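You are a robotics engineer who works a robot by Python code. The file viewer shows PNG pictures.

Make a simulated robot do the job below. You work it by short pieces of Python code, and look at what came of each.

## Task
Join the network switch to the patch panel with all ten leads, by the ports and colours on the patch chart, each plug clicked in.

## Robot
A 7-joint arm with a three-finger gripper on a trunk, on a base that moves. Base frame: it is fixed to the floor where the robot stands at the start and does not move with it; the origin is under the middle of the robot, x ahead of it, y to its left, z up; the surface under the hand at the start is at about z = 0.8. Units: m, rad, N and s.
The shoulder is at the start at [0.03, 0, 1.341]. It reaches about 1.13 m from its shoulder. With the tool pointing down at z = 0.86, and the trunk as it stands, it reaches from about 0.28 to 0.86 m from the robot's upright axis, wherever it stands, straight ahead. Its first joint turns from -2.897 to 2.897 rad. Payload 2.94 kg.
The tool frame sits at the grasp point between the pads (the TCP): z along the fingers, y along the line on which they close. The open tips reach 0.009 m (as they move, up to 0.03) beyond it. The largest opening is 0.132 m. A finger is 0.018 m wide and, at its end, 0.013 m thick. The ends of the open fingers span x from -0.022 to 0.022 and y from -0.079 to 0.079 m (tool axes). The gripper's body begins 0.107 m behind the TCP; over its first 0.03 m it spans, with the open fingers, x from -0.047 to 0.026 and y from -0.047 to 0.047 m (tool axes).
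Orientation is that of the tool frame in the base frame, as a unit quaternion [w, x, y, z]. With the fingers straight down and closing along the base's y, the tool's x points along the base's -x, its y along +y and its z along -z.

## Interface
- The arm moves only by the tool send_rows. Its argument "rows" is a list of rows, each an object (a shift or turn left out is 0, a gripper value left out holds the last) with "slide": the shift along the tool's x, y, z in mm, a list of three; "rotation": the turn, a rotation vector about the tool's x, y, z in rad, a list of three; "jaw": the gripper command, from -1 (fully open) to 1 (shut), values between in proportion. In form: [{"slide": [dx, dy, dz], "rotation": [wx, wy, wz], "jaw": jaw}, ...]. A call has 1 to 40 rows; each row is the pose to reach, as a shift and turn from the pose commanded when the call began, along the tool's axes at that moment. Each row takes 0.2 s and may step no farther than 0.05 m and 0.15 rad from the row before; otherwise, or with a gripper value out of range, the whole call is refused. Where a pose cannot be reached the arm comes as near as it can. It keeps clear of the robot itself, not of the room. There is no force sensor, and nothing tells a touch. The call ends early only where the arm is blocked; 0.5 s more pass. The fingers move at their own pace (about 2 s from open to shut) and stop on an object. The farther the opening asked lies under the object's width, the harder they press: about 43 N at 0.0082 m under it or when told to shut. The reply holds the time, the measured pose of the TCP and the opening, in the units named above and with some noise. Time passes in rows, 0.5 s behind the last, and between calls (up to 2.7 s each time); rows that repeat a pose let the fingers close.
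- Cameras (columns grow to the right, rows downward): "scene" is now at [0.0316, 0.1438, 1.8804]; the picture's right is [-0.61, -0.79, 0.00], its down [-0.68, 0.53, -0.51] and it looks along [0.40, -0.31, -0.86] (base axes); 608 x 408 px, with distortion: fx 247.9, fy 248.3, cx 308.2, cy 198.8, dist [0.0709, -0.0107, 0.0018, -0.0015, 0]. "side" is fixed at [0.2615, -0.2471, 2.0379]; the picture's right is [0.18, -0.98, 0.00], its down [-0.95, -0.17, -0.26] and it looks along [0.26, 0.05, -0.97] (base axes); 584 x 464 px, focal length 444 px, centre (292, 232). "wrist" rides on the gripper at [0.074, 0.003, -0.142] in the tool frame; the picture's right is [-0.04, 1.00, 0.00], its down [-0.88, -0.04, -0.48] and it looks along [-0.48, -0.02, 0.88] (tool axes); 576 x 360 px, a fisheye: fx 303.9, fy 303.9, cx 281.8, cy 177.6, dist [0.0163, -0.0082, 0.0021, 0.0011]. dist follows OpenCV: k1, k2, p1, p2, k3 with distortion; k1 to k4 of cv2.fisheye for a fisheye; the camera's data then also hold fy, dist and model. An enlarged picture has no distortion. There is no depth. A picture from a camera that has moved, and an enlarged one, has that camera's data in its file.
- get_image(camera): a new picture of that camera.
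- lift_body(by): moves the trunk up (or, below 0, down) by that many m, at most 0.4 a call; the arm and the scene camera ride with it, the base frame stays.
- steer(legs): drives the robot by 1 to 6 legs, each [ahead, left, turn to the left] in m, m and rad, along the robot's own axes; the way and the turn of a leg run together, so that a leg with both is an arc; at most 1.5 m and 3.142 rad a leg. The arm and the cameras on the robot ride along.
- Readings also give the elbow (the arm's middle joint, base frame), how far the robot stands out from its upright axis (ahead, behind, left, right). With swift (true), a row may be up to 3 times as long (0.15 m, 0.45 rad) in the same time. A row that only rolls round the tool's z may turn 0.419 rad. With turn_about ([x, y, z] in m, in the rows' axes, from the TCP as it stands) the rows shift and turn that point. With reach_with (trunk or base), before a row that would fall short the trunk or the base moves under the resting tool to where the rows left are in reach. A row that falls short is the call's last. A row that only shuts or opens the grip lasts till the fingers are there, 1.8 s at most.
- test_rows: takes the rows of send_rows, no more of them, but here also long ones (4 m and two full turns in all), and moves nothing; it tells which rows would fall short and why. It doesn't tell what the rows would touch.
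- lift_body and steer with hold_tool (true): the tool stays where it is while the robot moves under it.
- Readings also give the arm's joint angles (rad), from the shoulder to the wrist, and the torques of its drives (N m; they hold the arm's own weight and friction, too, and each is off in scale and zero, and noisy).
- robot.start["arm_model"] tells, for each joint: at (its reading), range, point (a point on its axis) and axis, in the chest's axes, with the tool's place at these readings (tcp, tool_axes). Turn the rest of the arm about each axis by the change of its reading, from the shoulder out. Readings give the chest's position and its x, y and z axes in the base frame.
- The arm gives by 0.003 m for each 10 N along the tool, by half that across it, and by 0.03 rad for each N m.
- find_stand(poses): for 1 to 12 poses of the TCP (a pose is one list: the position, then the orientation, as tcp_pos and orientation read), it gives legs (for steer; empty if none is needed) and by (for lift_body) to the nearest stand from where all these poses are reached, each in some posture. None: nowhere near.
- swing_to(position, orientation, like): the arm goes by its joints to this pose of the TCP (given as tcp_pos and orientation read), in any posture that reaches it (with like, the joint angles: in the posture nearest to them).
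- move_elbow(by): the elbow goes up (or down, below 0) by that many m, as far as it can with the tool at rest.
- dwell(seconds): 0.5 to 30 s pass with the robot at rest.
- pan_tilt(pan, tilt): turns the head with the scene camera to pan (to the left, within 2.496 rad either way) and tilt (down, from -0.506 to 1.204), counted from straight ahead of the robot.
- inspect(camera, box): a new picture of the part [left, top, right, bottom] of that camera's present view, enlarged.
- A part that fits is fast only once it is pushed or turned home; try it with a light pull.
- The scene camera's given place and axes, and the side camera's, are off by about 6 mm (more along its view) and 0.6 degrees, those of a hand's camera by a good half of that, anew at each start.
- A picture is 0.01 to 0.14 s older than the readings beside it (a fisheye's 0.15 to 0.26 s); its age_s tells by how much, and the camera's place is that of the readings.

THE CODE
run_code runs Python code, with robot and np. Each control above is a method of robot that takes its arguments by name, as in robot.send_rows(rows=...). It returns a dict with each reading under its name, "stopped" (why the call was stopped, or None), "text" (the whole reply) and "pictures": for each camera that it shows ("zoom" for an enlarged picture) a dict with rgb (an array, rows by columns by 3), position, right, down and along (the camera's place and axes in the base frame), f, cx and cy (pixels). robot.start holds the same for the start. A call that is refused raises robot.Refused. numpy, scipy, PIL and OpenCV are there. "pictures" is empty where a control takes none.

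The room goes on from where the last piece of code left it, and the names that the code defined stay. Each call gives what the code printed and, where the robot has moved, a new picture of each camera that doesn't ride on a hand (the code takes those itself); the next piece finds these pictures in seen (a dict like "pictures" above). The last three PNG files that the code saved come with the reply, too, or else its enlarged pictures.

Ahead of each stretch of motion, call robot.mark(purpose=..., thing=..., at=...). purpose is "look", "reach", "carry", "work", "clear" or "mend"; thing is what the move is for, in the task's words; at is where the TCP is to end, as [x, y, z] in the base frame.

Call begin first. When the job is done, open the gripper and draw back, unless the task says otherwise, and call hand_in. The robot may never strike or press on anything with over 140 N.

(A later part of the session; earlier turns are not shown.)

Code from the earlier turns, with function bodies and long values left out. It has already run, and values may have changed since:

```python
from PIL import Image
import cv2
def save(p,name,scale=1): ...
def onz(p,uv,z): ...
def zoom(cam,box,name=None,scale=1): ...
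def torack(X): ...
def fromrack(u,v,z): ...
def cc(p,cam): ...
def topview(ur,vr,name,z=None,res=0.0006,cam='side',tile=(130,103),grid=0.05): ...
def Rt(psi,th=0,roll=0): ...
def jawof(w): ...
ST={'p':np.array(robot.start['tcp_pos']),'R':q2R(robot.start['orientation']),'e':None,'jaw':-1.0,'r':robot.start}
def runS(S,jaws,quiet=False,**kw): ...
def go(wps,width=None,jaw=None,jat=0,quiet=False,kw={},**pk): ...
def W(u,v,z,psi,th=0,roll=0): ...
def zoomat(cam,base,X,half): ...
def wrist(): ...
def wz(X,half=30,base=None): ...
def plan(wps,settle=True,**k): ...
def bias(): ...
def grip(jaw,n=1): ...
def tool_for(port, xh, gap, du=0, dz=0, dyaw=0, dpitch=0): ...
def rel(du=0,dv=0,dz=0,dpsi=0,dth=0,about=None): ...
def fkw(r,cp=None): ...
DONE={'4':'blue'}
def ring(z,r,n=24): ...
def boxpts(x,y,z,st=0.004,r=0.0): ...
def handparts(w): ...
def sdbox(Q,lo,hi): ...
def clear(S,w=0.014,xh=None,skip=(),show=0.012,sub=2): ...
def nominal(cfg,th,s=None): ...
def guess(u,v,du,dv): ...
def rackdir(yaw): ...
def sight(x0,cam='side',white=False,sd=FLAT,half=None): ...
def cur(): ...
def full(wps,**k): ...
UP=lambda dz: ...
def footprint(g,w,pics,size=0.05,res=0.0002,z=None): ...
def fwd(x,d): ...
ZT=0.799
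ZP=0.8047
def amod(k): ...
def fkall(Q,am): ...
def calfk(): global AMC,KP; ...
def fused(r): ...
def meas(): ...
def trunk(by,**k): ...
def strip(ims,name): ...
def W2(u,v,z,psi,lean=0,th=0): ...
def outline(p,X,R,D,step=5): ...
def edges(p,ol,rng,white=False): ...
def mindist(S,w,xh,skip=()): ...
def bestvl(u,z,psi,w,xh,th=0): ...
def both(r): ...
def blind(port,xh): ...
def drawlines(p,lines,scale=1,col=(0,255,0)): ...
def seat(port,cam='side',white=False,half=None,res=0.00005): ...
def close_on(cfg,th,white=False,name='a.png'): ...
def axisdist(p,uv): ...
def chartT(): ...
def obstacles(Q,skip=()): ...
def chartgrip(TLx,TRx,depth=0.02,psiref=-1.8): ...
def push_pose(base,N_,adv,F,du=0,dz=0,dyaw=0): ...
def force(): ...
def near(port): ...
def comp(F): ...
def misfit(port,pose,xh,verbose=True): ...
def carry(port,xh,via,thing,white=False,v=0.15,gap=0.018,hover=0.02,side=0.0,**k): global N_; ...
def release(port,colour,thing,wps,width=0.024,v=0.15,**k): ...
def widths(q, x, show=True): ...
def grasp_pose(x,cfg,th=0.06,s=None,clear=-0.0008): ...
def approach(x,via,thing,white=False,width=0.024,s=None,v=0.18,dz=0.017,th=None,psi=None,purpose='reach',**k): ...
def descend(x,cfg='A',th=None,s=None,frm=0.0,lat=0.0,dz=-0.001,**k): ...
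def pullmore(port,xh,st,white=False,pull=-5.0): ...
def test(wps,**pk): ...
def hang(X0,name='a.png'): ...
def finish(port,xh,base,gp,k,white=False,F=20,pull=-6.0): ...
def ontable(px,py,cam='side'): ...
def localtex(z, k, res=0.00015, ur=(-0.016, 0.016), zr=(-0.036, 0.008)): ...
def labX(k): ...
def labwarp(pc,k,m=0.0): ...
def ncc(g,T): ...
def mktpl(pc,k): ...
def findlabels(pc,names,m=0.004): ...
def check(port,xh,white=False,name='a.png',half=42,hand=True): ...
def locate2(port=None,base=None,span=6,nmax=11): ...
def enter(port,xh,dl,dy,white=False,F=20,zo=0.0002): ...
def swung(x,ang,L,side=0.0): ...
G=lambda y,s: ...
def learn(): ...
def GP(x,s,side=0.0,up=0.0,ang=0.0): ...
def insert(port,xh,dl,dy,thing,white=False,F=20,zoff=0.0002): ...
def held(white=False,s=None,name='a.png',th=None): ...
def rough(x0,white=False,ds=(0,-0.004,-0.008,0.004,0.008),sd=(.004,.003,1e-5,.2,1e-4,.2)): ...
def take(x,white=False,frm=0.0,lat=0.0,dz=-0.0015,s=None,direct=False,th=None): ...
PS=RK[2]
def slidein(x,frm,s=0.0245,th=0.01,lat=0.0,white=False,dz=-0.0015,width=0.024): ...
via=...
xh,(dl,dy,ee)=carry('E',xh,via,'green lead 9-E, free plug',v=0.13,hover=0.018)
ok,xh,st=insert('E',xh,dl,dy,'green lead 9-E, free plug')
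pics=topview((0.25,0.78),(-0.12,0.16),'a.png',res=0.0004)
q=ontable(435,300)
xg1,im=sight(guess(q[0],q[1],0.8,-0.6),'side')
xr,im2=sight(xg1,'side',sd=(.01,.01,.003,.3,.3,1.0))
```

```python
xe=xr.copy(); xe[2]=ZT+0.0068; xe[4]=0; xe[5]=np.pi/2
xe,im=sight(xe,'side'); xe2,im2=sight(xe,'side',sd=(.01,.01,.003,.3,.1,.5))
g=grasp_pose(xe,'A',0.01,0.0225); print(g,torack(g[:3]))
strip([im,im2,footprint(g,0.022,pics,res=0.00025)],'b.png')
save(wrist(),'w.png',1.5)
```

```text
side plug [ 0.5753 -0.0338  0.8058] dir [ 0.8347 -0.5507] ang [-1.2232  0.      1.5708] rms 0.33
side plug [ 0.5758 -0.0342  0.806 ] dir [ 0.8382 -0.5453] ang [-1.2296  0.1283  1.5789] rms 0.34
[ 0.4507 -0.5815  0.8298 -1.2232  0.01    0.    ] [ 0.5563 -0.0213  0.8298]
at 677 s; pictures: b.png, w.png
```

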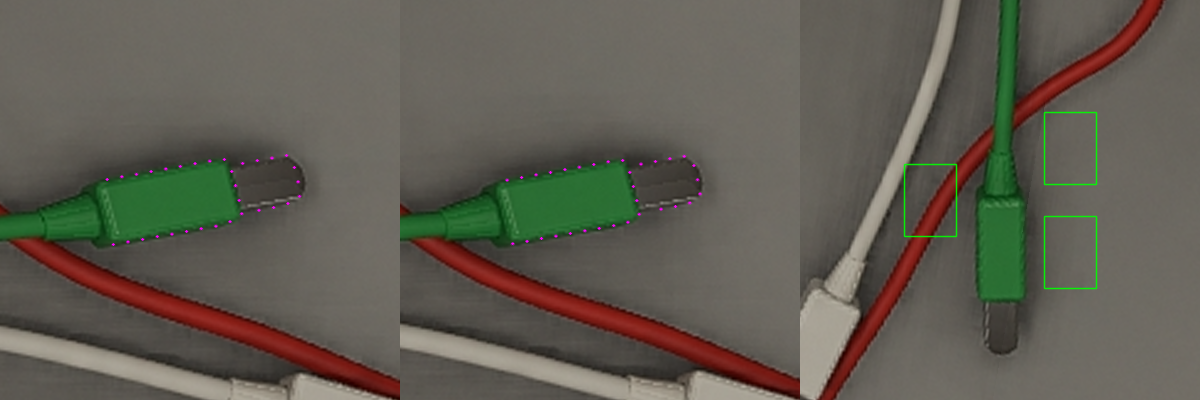

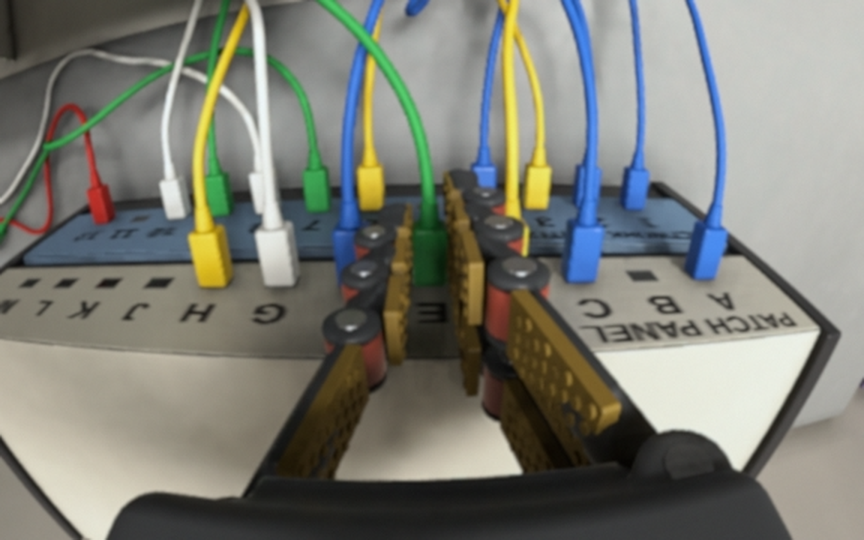

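```python
via=[W(0.27,0.05,1.045,PS-0.15,0.01),W(0.48,0.03,1.03,-0.9,0.01),W(0.553,-0.018,0.95,-1.22,0.01)]
pre=[rel(0,0.002,0.018),W(0.131,0.042,1.02,PS,0.01)]
print(test(pre+via+[g+UP(0.05),g]))
release('E','green','green lead 9-E',[W(0.131,0.042,1.02,PS,0.01)],width=0.023)
x=approach(xe,via,'green lead 7-K, free plug',width=0.023,s=0.0225,th=0.01,dz=0.02)
x3,im3=sight(x,'wrist',sd=(.01,.01,.003,.3,.1,.5)); strip([im3],'b.png'); save(wrist(),'w.png',1.5)
```

```text
every row is in reach
True
clear: finger-plugs 1.4@0.00, finger-rack 7.6@0.00
t 678.3 stop None rack [0.1287 0.0279 0.9673] e [-0.2105  0.0029 -0.0037] w 0.0195 | meas-cmd(u,v,z) mm [-1.1 -0.9  1. ] rot [-0.0039 -0.0012 -0.0029] j [-0.192, 0.454, 0.572, 1.553, -0.005, 0.555, 0.415] trunk [-0.349, 0.191]
t 679.8 stop None rack [0.1319 0.0403 1.02  ] e [-0.2315  0.0086  0.0025] w 0.0223 | meas-cmd(u,v,z) mm [ 0.9 -1.7 -0. ] rot [0.0028 0.0008 0.004 ] j [-0.197, 0.346, 0.55, 1.62, -0.003, 0.613, 0.44] trunk [-0.349, 0.191]
clear: finger-rack 9.1@0.44
t 685.0 stop None rack [ 0.5556 -0.0209  0.8498] e [-1.222   0.0071  0.0022] w 0.0223 | meas-cmd(u,v,z) mm [ 0.3 -1.3 -0.1] rot [ 0.0035 -0.0011  0.0012] j [0.559, 0.696, 0.614, 1.374, -0.003, 0.445, 0.675] trunk [-0.349, 0.191]
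wrist plug [ 0.5742 -0.0339  0.8058] dir [ 0.8334 -0.5526] ang [-1.2208 -0.      1.5708] rms 0.45
wrist plug [ 0.5726 -0.0328  0.8106] dir [ 0.8329 -0.5534] ang [-1.2199  0.1021  1.5726] rms 0.39
at 685 s; pictures: scene, side, a.png, b.png, w.png
```

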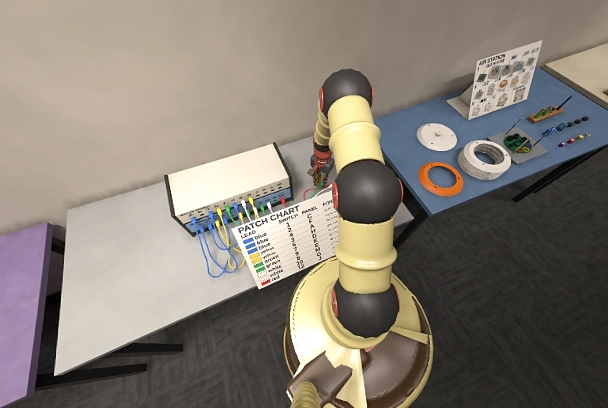

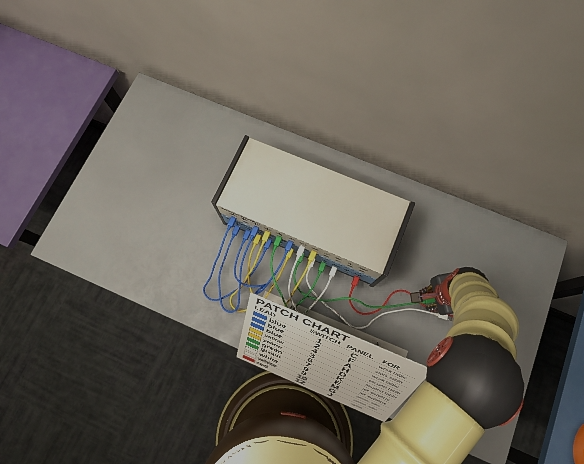

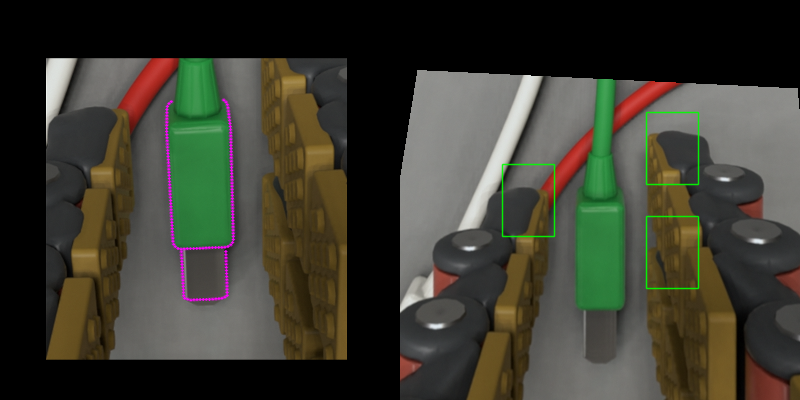

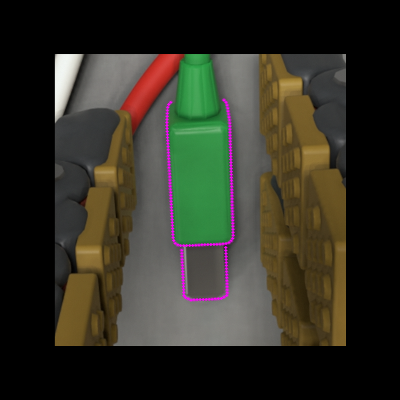

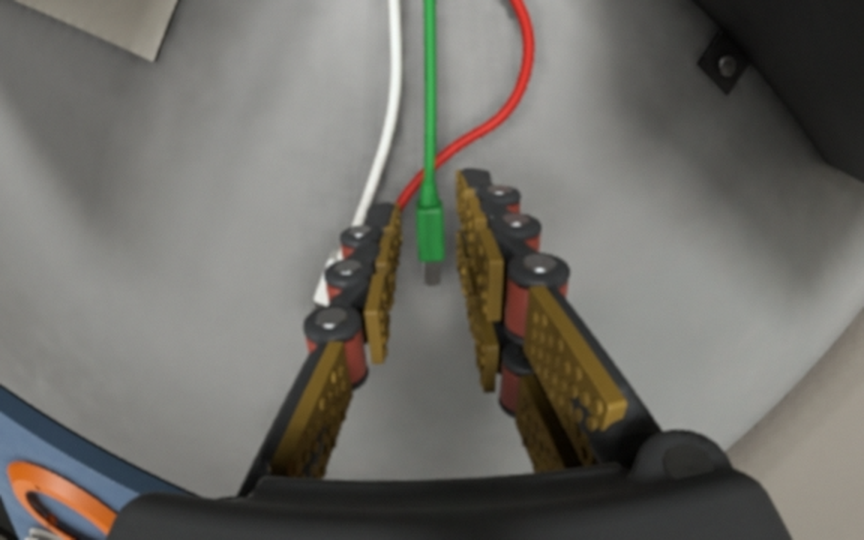

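```python
g=grasp_pose(x,'A',0.01,0.016); g[2]=0.8345; b=bias(); b[3:]*=0.5; g=g-b
robot.mark(purpose='reach',thing='green lead 7-K, free plug',at=[float(v) for v in g[:3]])
S=plan([g+UP(0.006),g],v=0.05,rad=0.003); r=runS(np.vstack([S,S[-1:]]),[ST['jaw']]*len(S)+[1.0])
x2,im=sight(x,'wrist'); strip([im],'a.png'); save(wrist(),'w.png',1.5)
_=topview((0.12,0.62),(-0.1,0.16),'b.png',res=0.0005)
```

```text
t 687.0 stop None rack [ 0.5604 -0.025   0.835 ] e [-1.2204  0.0054  0.0009] w 0.0122 | meas-cmd(u,v,z) mm [ 0.  -1.4  0.4] rot [0.0064 0.0002 0.001 ] j [0.564, 0.737, 0.611, 1.34, -0.003, 0.443, 0.668] trunk [-0.349, 0.191]
wrist plug [ 0.5747 -0.0343  0.8058] dir [ 0.834  -0.5517] ang [-1.2219 -0.      1.5708] rms 0.38
at 687 s; pictures: scene, side, a.png, w.png, b.png
```

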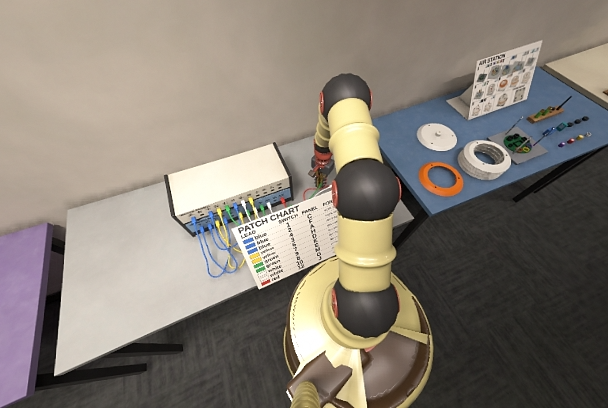

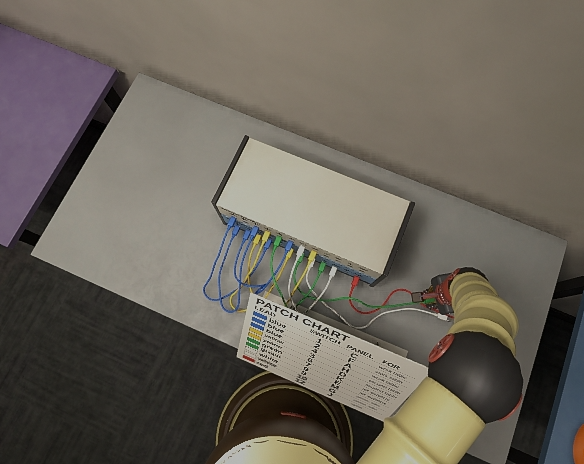

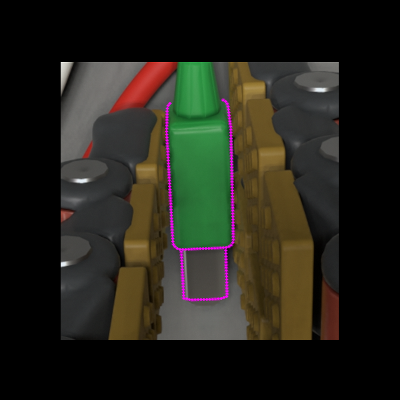

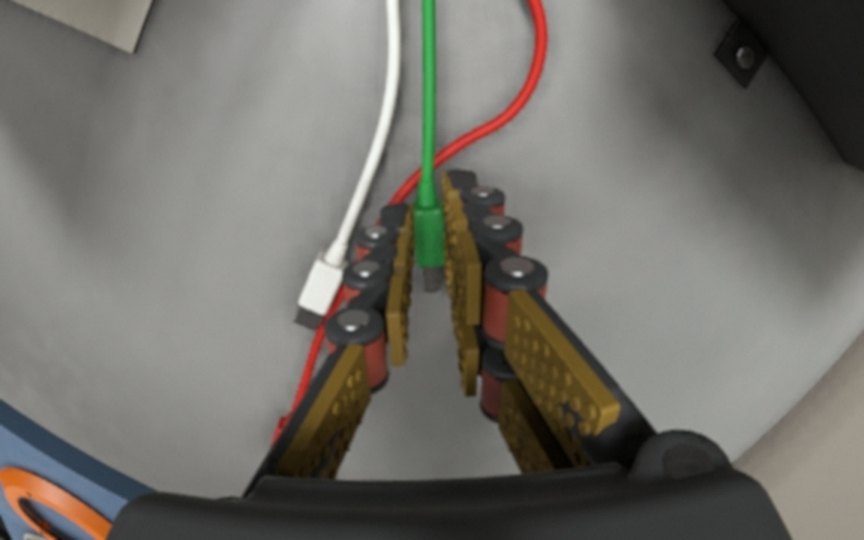

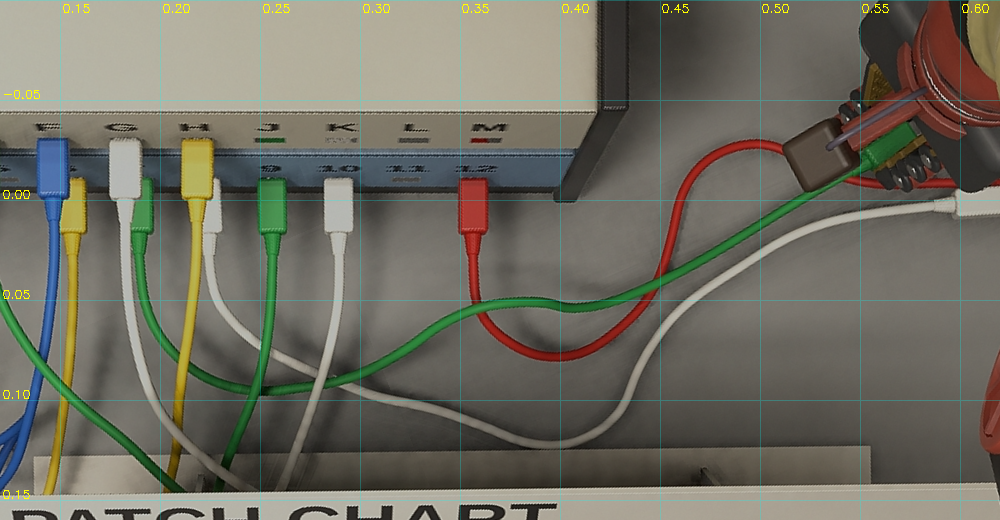

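```python
def byplug(u,v,z,psi,roll,d=0.029,th=0.01):
    s=W(u,v,z,psi,th,roll); s[:3]-=Rt(psi,th,roll)[:,2]*d; return s
wps=[byplug(0.558,-0.026,0.825,-1.2,0.1),byplug(0.53,-0.04,0.838,-0.95,0.5),byplug(0.495,-0.052,0.83,-0.665,0.8)]
print(test(wps)); c=clear(full(wps)[1:],0.012,show=0.03)
robot.mark(purpose='carry',thing='green lead 7-K, free plug (lay it flat)',at=[float(v) for v in wps[-1][:3]])
r=go(wps,v=0.07,rad=0.015)
save(wrist(),'w.png',1.5)
_=topview((0.12,0.62),(-0.1,0.2),'b.png',res=0.0005)
```

```text
every row is in reach
True
clear: finger-table 9.4@0.00
t 689.7 stop None rack [ 0.5135 -0.0434  0.8507] e [-0.6706  0.007   0.8039] w 0.0122 | meas-cmd(u,v,z) mm [-0.3 -0.3  0.5] rot [ 0.0043 -0.0008 -0.0034] j [0.803, 0.735, 0.937, 0.991, 1.073, 0.953, -0.99] trunk [-0.349, 0.191]
at 690 s; pictures: scene, side, w.png, b.png
```

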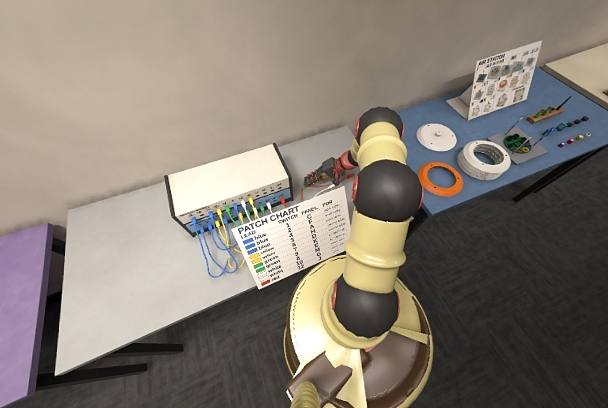

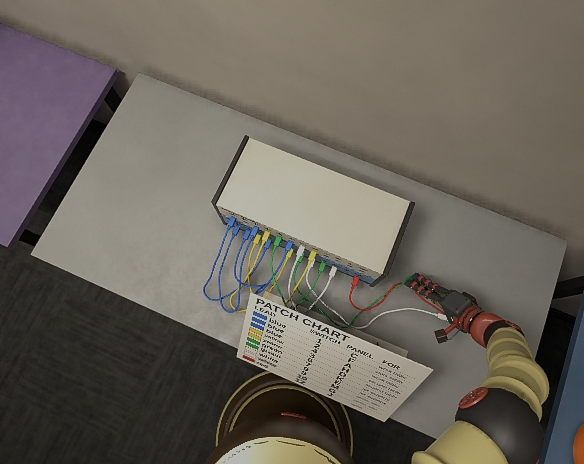

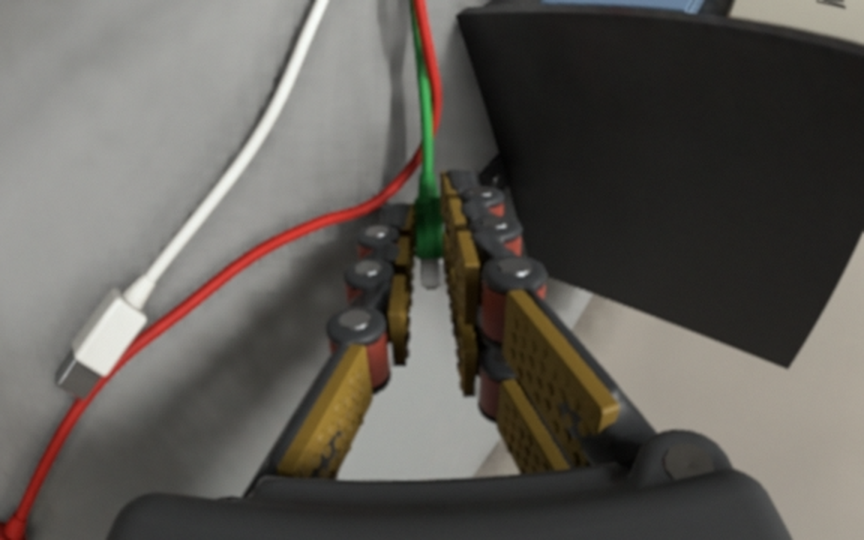

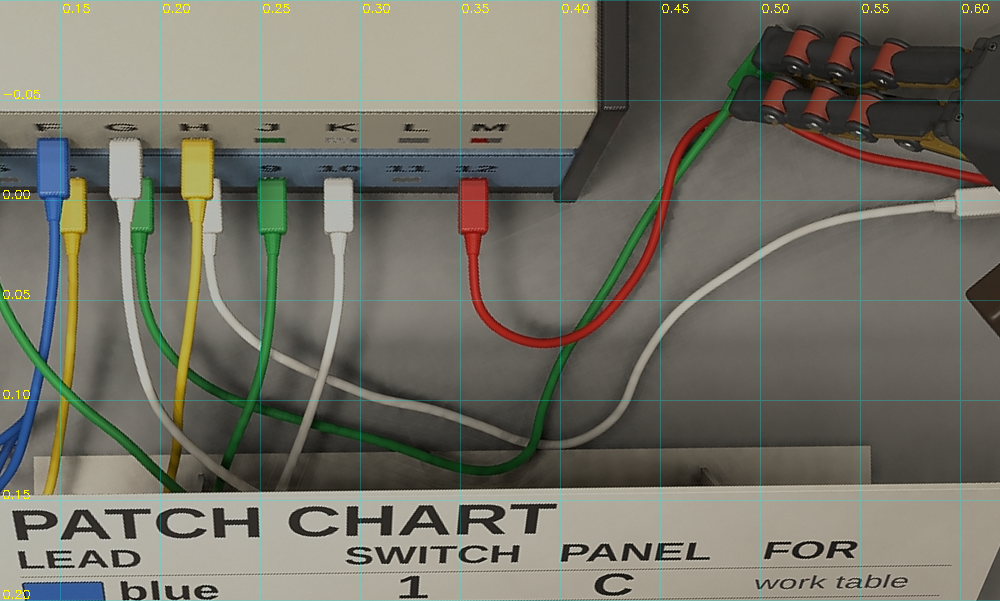

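```python
base=robot.get_image(camera='side')['pictures']['side']
p1=cc(zoomat('side',base,[fromrack(0.44,0.02,0.82)],32),'side')
base2=robot.get_image(camera='scene')['pictures']['scene']
p2=cc(zoomat('scene',base2,[fromrack(0.44,0.02,0.82)],25),'scene')
save(p1['rgb'],'a.png',1.6) if False else Image.fromarray(cv2.resize(p1['rgb'].astype(np.uint8),None,fx=1.7,fy=1.7)).save('a.png')
Image.fromarray(cv2.resize(p2['rgb'].astype(np.uint8),None,fx=1.7,fy=1.7)).save('b.png')
p3=zoom('wrist',[200,0,380,180]); Image.fromarray(cv2.resize(p3['rgb'].astype(np.uint8),None,fx=1.7,fy=1.7)).save('c.png')
```

```text
at 690 s; pictures: a.png, b.png, c.png
```

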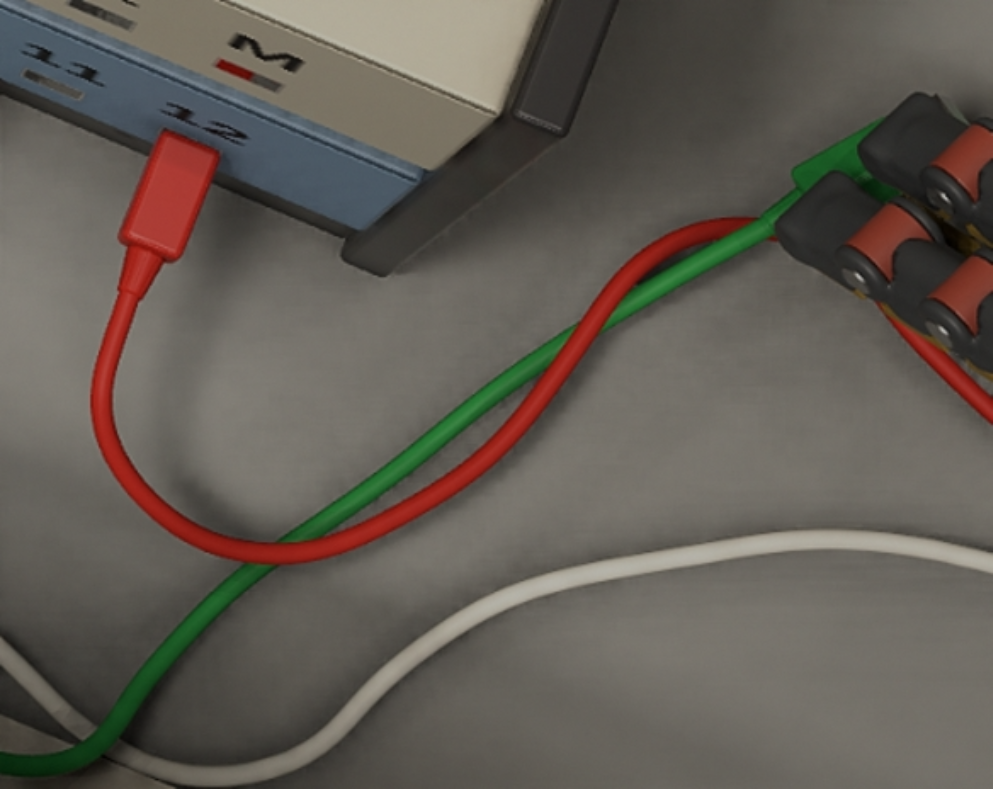

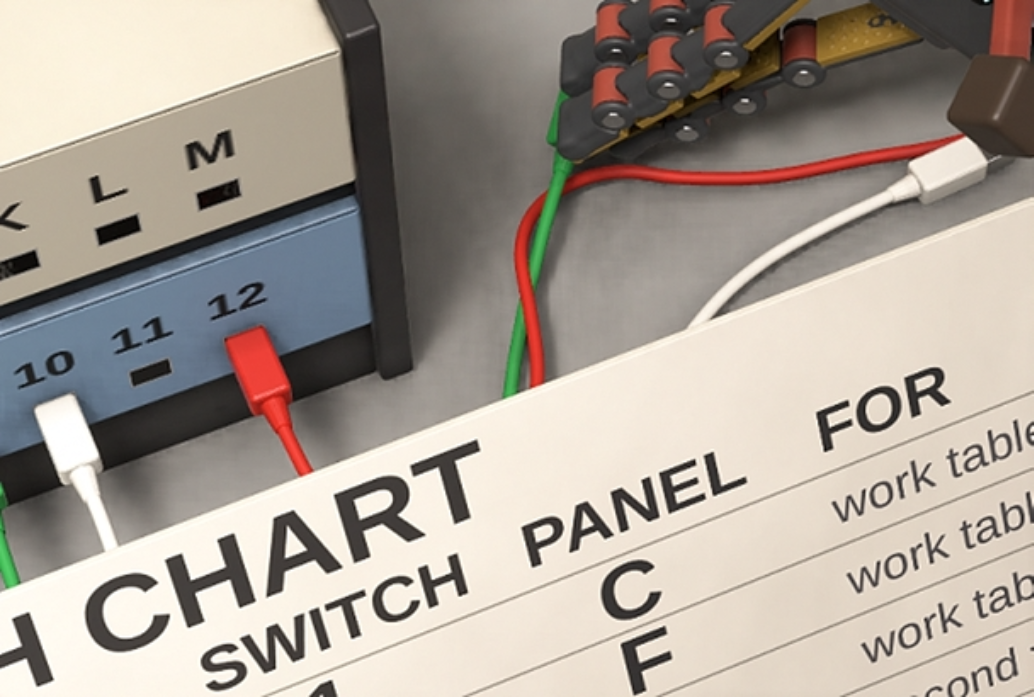

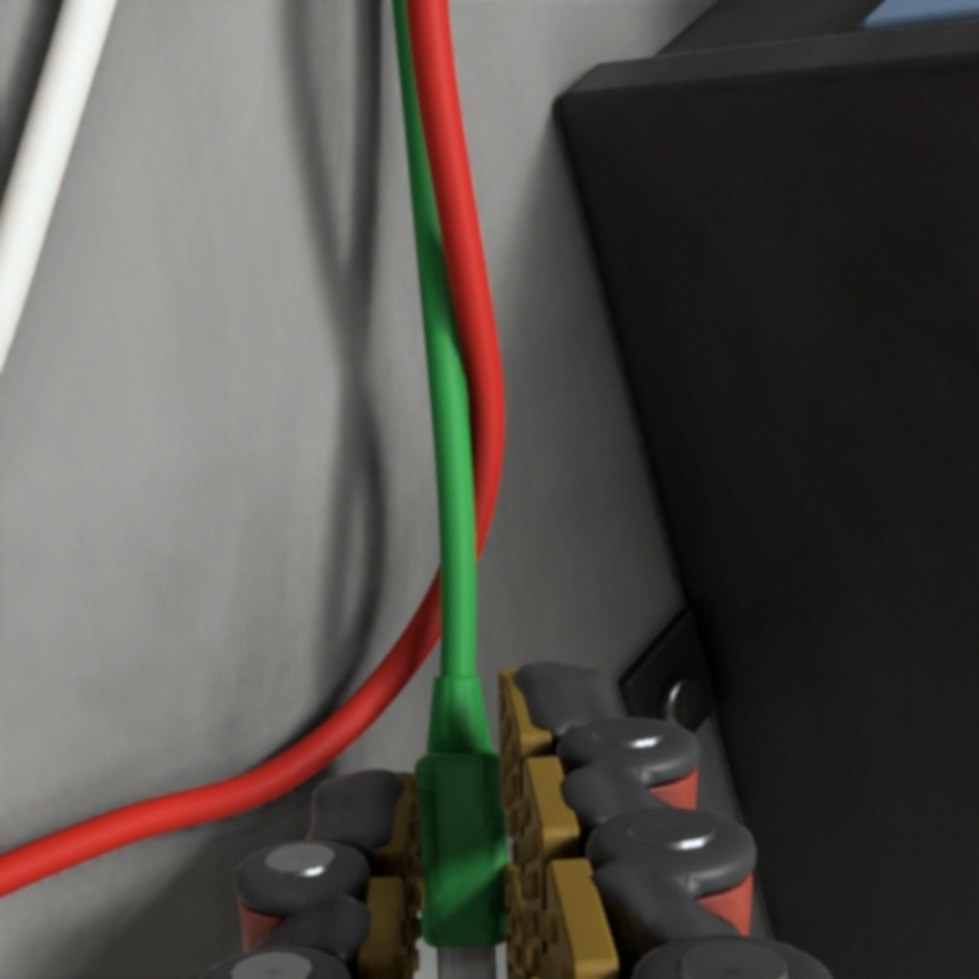

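```python
wps=[byplug(0.515,-0.055,0.827,-0.74,0.8),byplug(0.529,-0.063,0.8195,-0.78,0.75)]
print(test(wps)); c=clear(np.array([wps[-1]]),0.022,show=0.03)
robot.mark(purpose='carry',thing='green lead 7-K, free plug (lay it flat)',at=[float(v) for v in wps[-1][:3]])
r=go(wps,v=0.05,rad=0.008)
grip(jawof(0.022))
save(wrist(),'w.png',1.5)
_=topview((0.25,0.68),(-0.12,0.18),'b.png',res=0.0005)
```

```text
every row is in reach
True
clear: finger-table 3.3@0.00
t 692.1 stop None rack [ 0.5452 -0.0531  0.8402] e [-0.7764  0.01    0.7497] w 0.0122 | meas-cmd(u,v,z) mm [-0.5 -0.6 -0.5] rot [-0.0002  0.0003  0.0036] j [0.824, 0.744, 0.93, 0.984, 1.094, 0.876, -0.937] trunk [-0.349, 0.191]
t 693.1 stop None rack [ 0.5456 -0.0533  0.8403] e [-0.7809  0.007   0.7492] w 0.0224 | meas-cmd(u,v,z) mm [-0.2 -0.8 -0.4] rot [0.001  0.0021 0.0012] j [0.824, 0.745, 0.929, 0.983, 1.093, 0.876, -0.934] trunk [-0.349, 0.191]
at 693 s; pictures: scene, side, w.png, b.png
```

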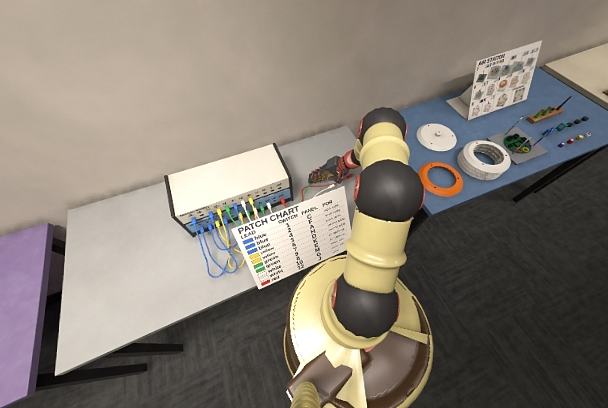

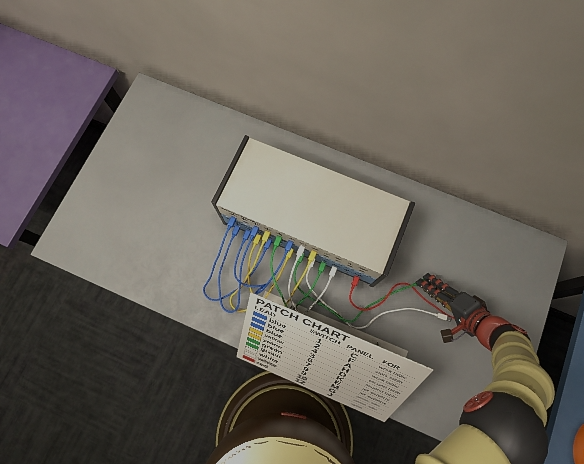

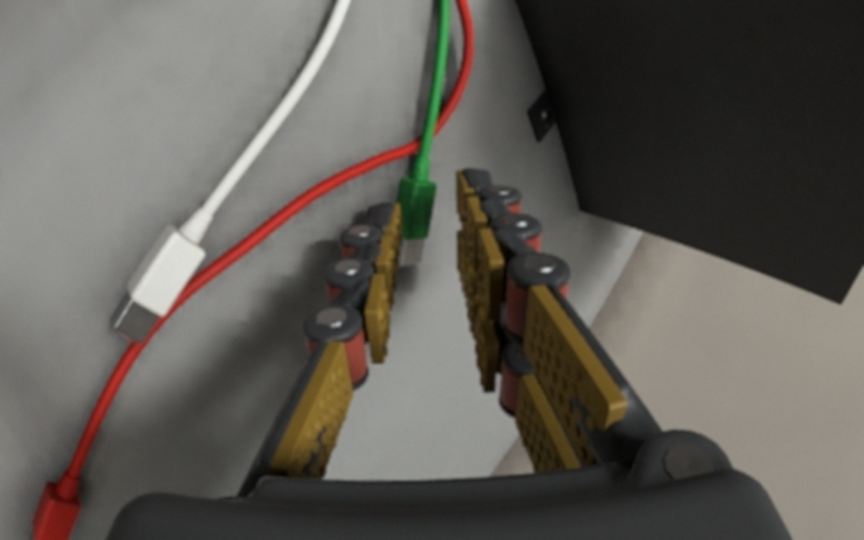

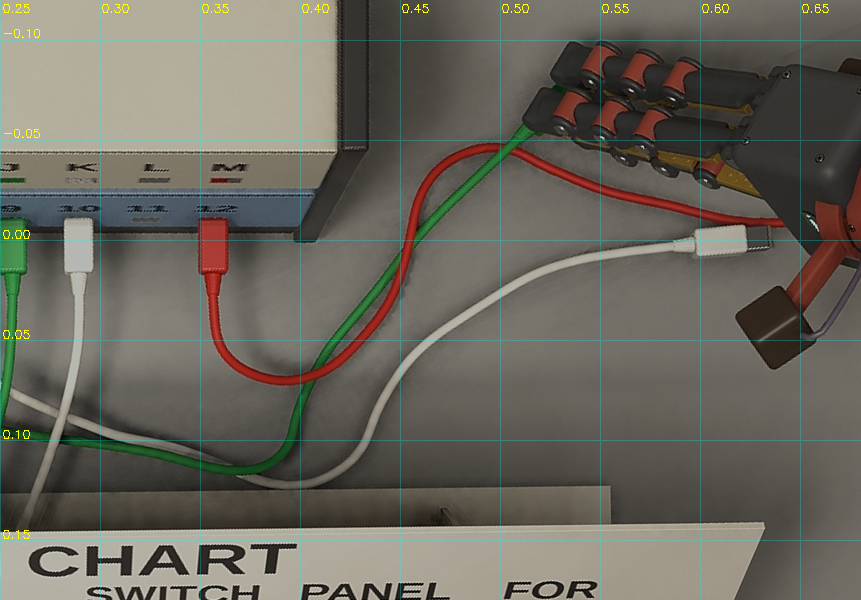

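```python
p=cc(robot.get_image(camera='wrist')['pictures']['wrist'],'wrist')
a=onz(p,[414/1.5,238/1.5],ZP+0.005); b_=onz(p,[420/1.5,182/1.5],ZP+0.005); print(torack(a),torack(b_))
d=torack(a)-torack(b_); x0=guess(torack(a)[0],torack(a)[1],d[0],d[1])
x,im=sight(x0,'wrist'); x3,im3=sight(x,'wrist',sd=(.01,.01,.002,.3,.1,.6)); strip([im,im3],'a.png')
```

```text
[ 0.5334 -0.0691  0.8097] [ 0.517  -0.0516  0.8097]
wrist plug [ 0.5334 -0.0735  0.8047] dir [ 0.7488 -0.6628] ang [-1.0817  0.     -0.    ] rms 0.36
wrist plug [ 0.5332 -0.0739  0.8045] dir [ 0.7469 -0.6649] ang [-1.079   0.0056 -0.0498] rms 0.27
at 693 s; pictures: a.png
```

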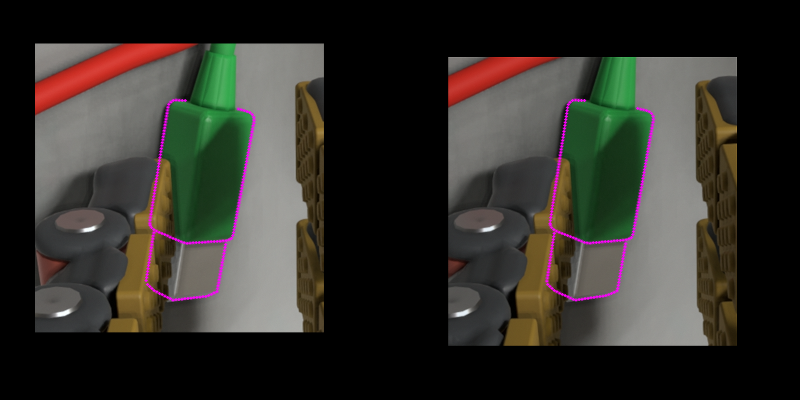

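```python
c0=cur(); w1=c0.copy(); w1[:3]-=ST['R'][:,2]*0.012; w1[2]+=0.003
g=grasp_pose(x,'A',0.01,0.0245-0.012); hov=g+UP(0.018)
mid=(w1+hov)/2+UP(0.004)
wps=[w1,mid,hov]; print(test(wps)); c=clear(full(wps)[1:],0.024,show=0.03)
robot.mark(purpose='reach',thing='green lead 7-K, free plug',at=[float(v) for v in grasp_pose(x,'A',0.01,0.0245)[:3]])
r=go(wps,v=0.06,rad=0.006,width=0.026)
x,im=sight(x,'wrist'); x3,im3=sight(x,'wrist',sd=(.01,.01,.002,.3,.1,.6))
g=grasp_pose(x,'A',0.01,0.0245)
strip([im,im3,footprint(g,0.026,[cc(wz([x[:3]],75),'wrist')],res=0.00025)],'a.png')
```

```text
every row is in reach
True
clear: finger-table 9.2@0.00
t 695.6 stop None rack [ 0.5246 -0.0651  0.8468] e [-1.0861  0.0111  0.0017] w 0.0262 | meas-cmd(u,v,z) mm [ 0.7 -0.1  0.1] rot [-0.0002 -0.002  -0.0044] j [0.489, 0.773, 0.569, 1.285, -0.007, 0.501, 0.611] trunk [-0.349, 0.191]
wrist plug [ 0.5336 -0.074   0.8047] dir [ 0.7336 -0.6796] ang [-1.0592  0.     -0.    ] rms 0.29
wrist plug [ 0.534  -0.0742  0.8033] dir [ 0.7344 -0.6787] ang [-1.0603 -0.0617 -0.0059] rms 0.26
at 696 s; pictures: scene, side, a.png
```

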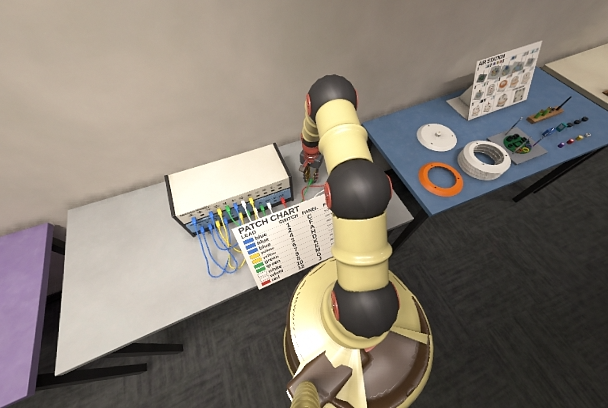

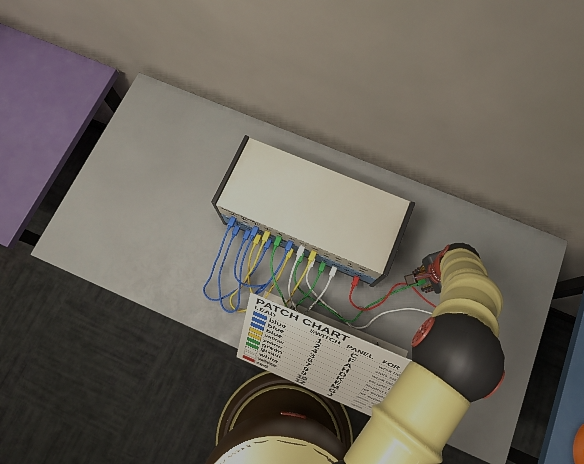

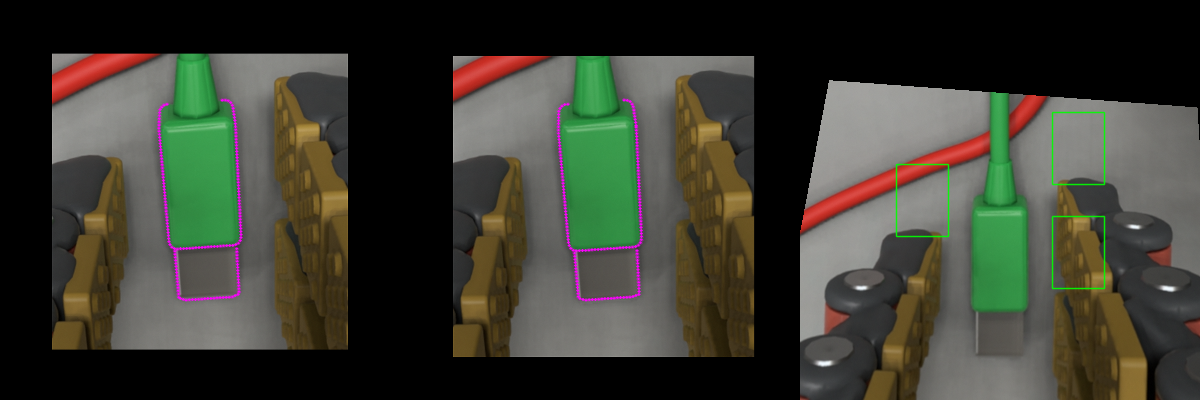

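```python
xh=take(x,frm=0.010,s=0.024,th=0.01)
_=topview((0.25,0.68),(-0.12,0.18),'b.png',res=0.0005)
```

```text
t 698.1 stop None rack [ 0.5138 -0.0584  0.8291] e [-1.0596  0.0092  0.0003] w 0.0141 | meas-cmd(u,v,z) mm [-1.4 -1.   2. ] rot [ 0.0008 -0.0009 -0.0027] j [0.476, 0.792, 0.585, 1.283, -0.007, 0.469, 0.599] trunk [-0.349, 0.191]
in hand [-0.0205 -0.0002  0.0252  0.0009 -0.0096  0.    ] rms 0.21 z by readings 0.0255 z-free 0.0246 w 0.0141 tq [2.01, -20.54, -25.56, -7.45]
at 698 s; pictures: scene, side, a.png, b.png
```

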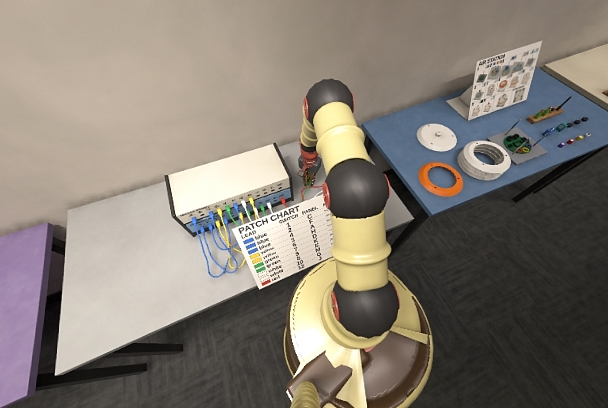

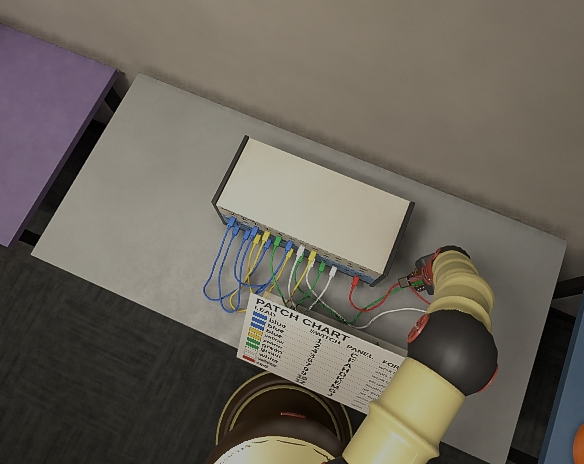

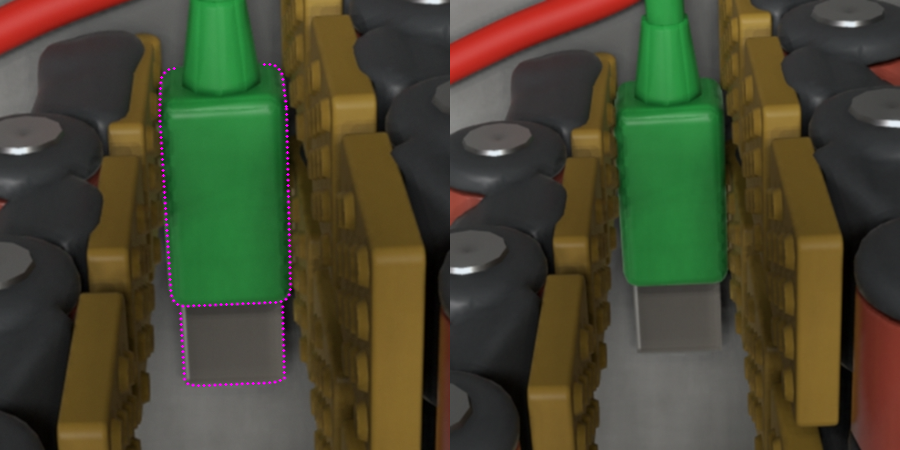

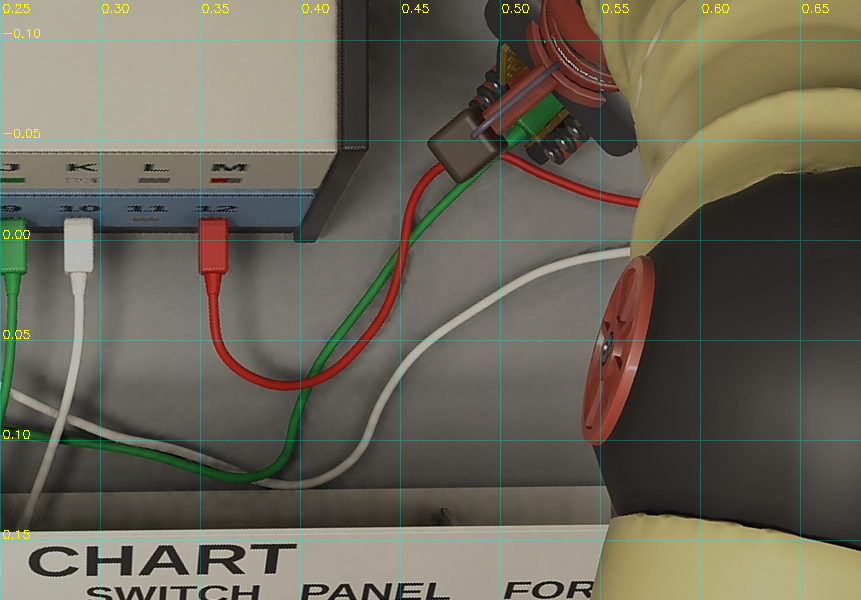

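```python
PSIREF=PS
gK=tool_for('K',xh,0.0); print(torack(gK[:3]),gK[3:]); c=clear(np.array([gK]),0.014,show=0.03)
```

```text
[0.2878 0.0208 0.9666] [-0.2364  0.0096  0.    ]
clear: finger-rack -2.4@0.00
at 698 s; pictures: none, as the robot has not moved
```

```python
robot.mark(purpose='mend',thing='green lead 7-K, free plug (grip further back)',at=[float(v) for v in cur()[:3]])
grip(jawof(0.019))
x,im=sight(x,'wrist')
g=grasp_pose(x,'A',0.01,0.0265); b=bias(); b[3:]*=0.5; g=g-b+UP(-0.0003)
r=go([g],v=0.02)
x,im2=sight(x,'wrist'); g=grasp_pose(x,'A',0.01,0.0245); d=np.array([np.cos(x[3]),np.sin(x[3]),0]); print('s now',(x[:3]-meas()[0])@d)
strip([im,im2],'a.png')
```

```text
t 698.9 stop None rack [ 0.5158 -0.0582  0.8296] e [-1.0585  0.0081  0.0024] w 0.0189 | meas-cmd(u,v,z) mm [ 0.7 -0.8  2.5] rot [ 0.0028 -0.0021 -0.0016] j [0.478, 0.792, 0.583, 1.283, -0.002, 0.471, 0.59] trunk [-0.349, 0.191]
wrist plug [ 0.5307 -0.0722  0.8047] dir [ 0.7453 -0.6668] ang [-1.0764 -0.     -0.    ] rms 0.31
t 700.1 stop None rack [ 0.5112 -0.0566  0.8295] e [-1.0714  0.0111  0.0032] w 0.0189 | meas-cmd(u,v,z) mm [ 1.2 -3.1  3.6] rot [ 0.002  -0.0044  0.0042] j [0.471, 0.784, 0.59, 1.292, -0.007, 0.461, 0.614] trunk [-0.349, 0.191]
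wrist plug [ 0.5268 -0.0709  0.8047] dir [ 0.7212 -0.6928] ang [-1.041 -0.     0.   ] rms 0.32
s now 0.021151025581446888
at 700 s; pictures: scene, side, a.png
```

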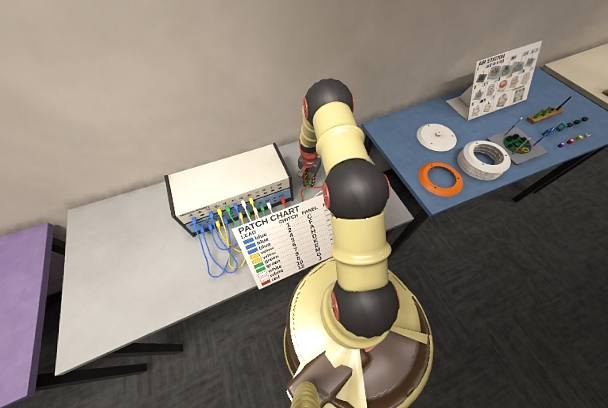

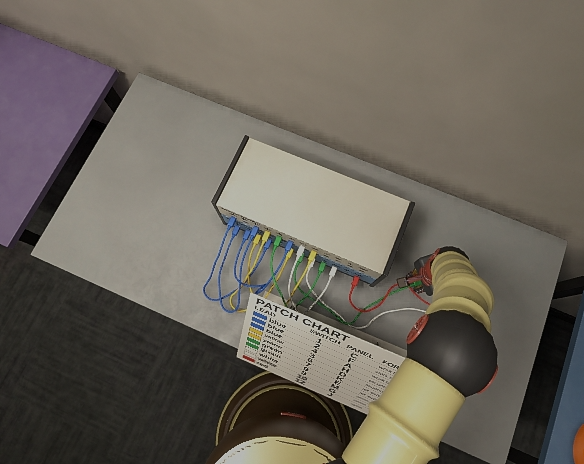

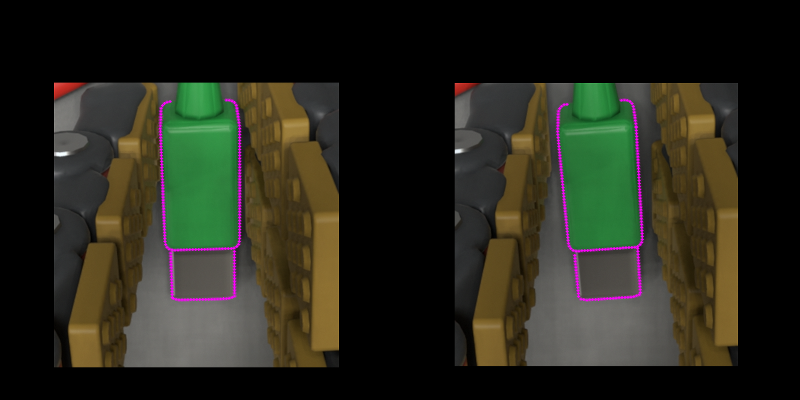

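```python
grip(1.0)
xh=held(False,0.021,th=0.01)
assert ST['r']['grip_width']>0.0125
b=bias(); b[3:]=0
wps=[W(0.52,-0.05,0.845,-1.1,0.01),W(0.548,0.0,0.862,-1.25,0.01),W(0.54,0.055,0.855,-1.27,0.01),W(0.535,0.062,0.8395,-1.25,0.01),W(0.535,0.062,0.8285,-1.25,0.01)]
print(test(wps)); c=clear(full(wps)[1:],0.014,show=0.04)
robot.mark(purpose='mend',thing='green lead 7-K, free plug (free it from the red cable)',at=[float(v) for v in wps[-1][:3]])
r=go(wps,v=0.07,rad=0.01)
_=topview((0.15,0.78),(-0.12,0.18),'b.png',res=0.0006); save(wrist(),'w.png',1.5)
```

```text
t 701.5 stop None rack [ 0.5104 -0.0561  0.8289] e [-1.0726  0.0118  0.0058] w 0.014 | meas-cmd(u,v,z) mm [ 0.3 -2.5  3. ] rot [ 0.0026 -0.007   0.0031] j [0.471, 0.784, 0.59, 1.292, -0.003, 0.459, 0.613] trunk [-0.349, 0.191]
in hand [-0.0218 -0.0004  0.0252 -0.0156 -0.0109  0.    ] rms 0.23 z by readings 0.0253 z-free 0.0245 w 0.014 tq [-0.69, -19.95, -23.05, -5.44]
every row is in reach
True
clear: finger-table -0.7@1.00, cam-rack 21.1@0.00
t 705.0 stop None rack [0.5344 0.0604 0.8319] e [-1.2517  0.0152 -0.0035] w 0.014 | meas-cmd(u,v,z) mm [-0.6 -1.6  3.4] rot [-0.006   0.0017 -0.0017] j [0.564, 0.595, 0.724, 1.538, -0.04, 0.272, 0.735] trunk [-0.349, 0.191]
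at 705 s; pictures: scene, side, a.png, b.png, w.png
```

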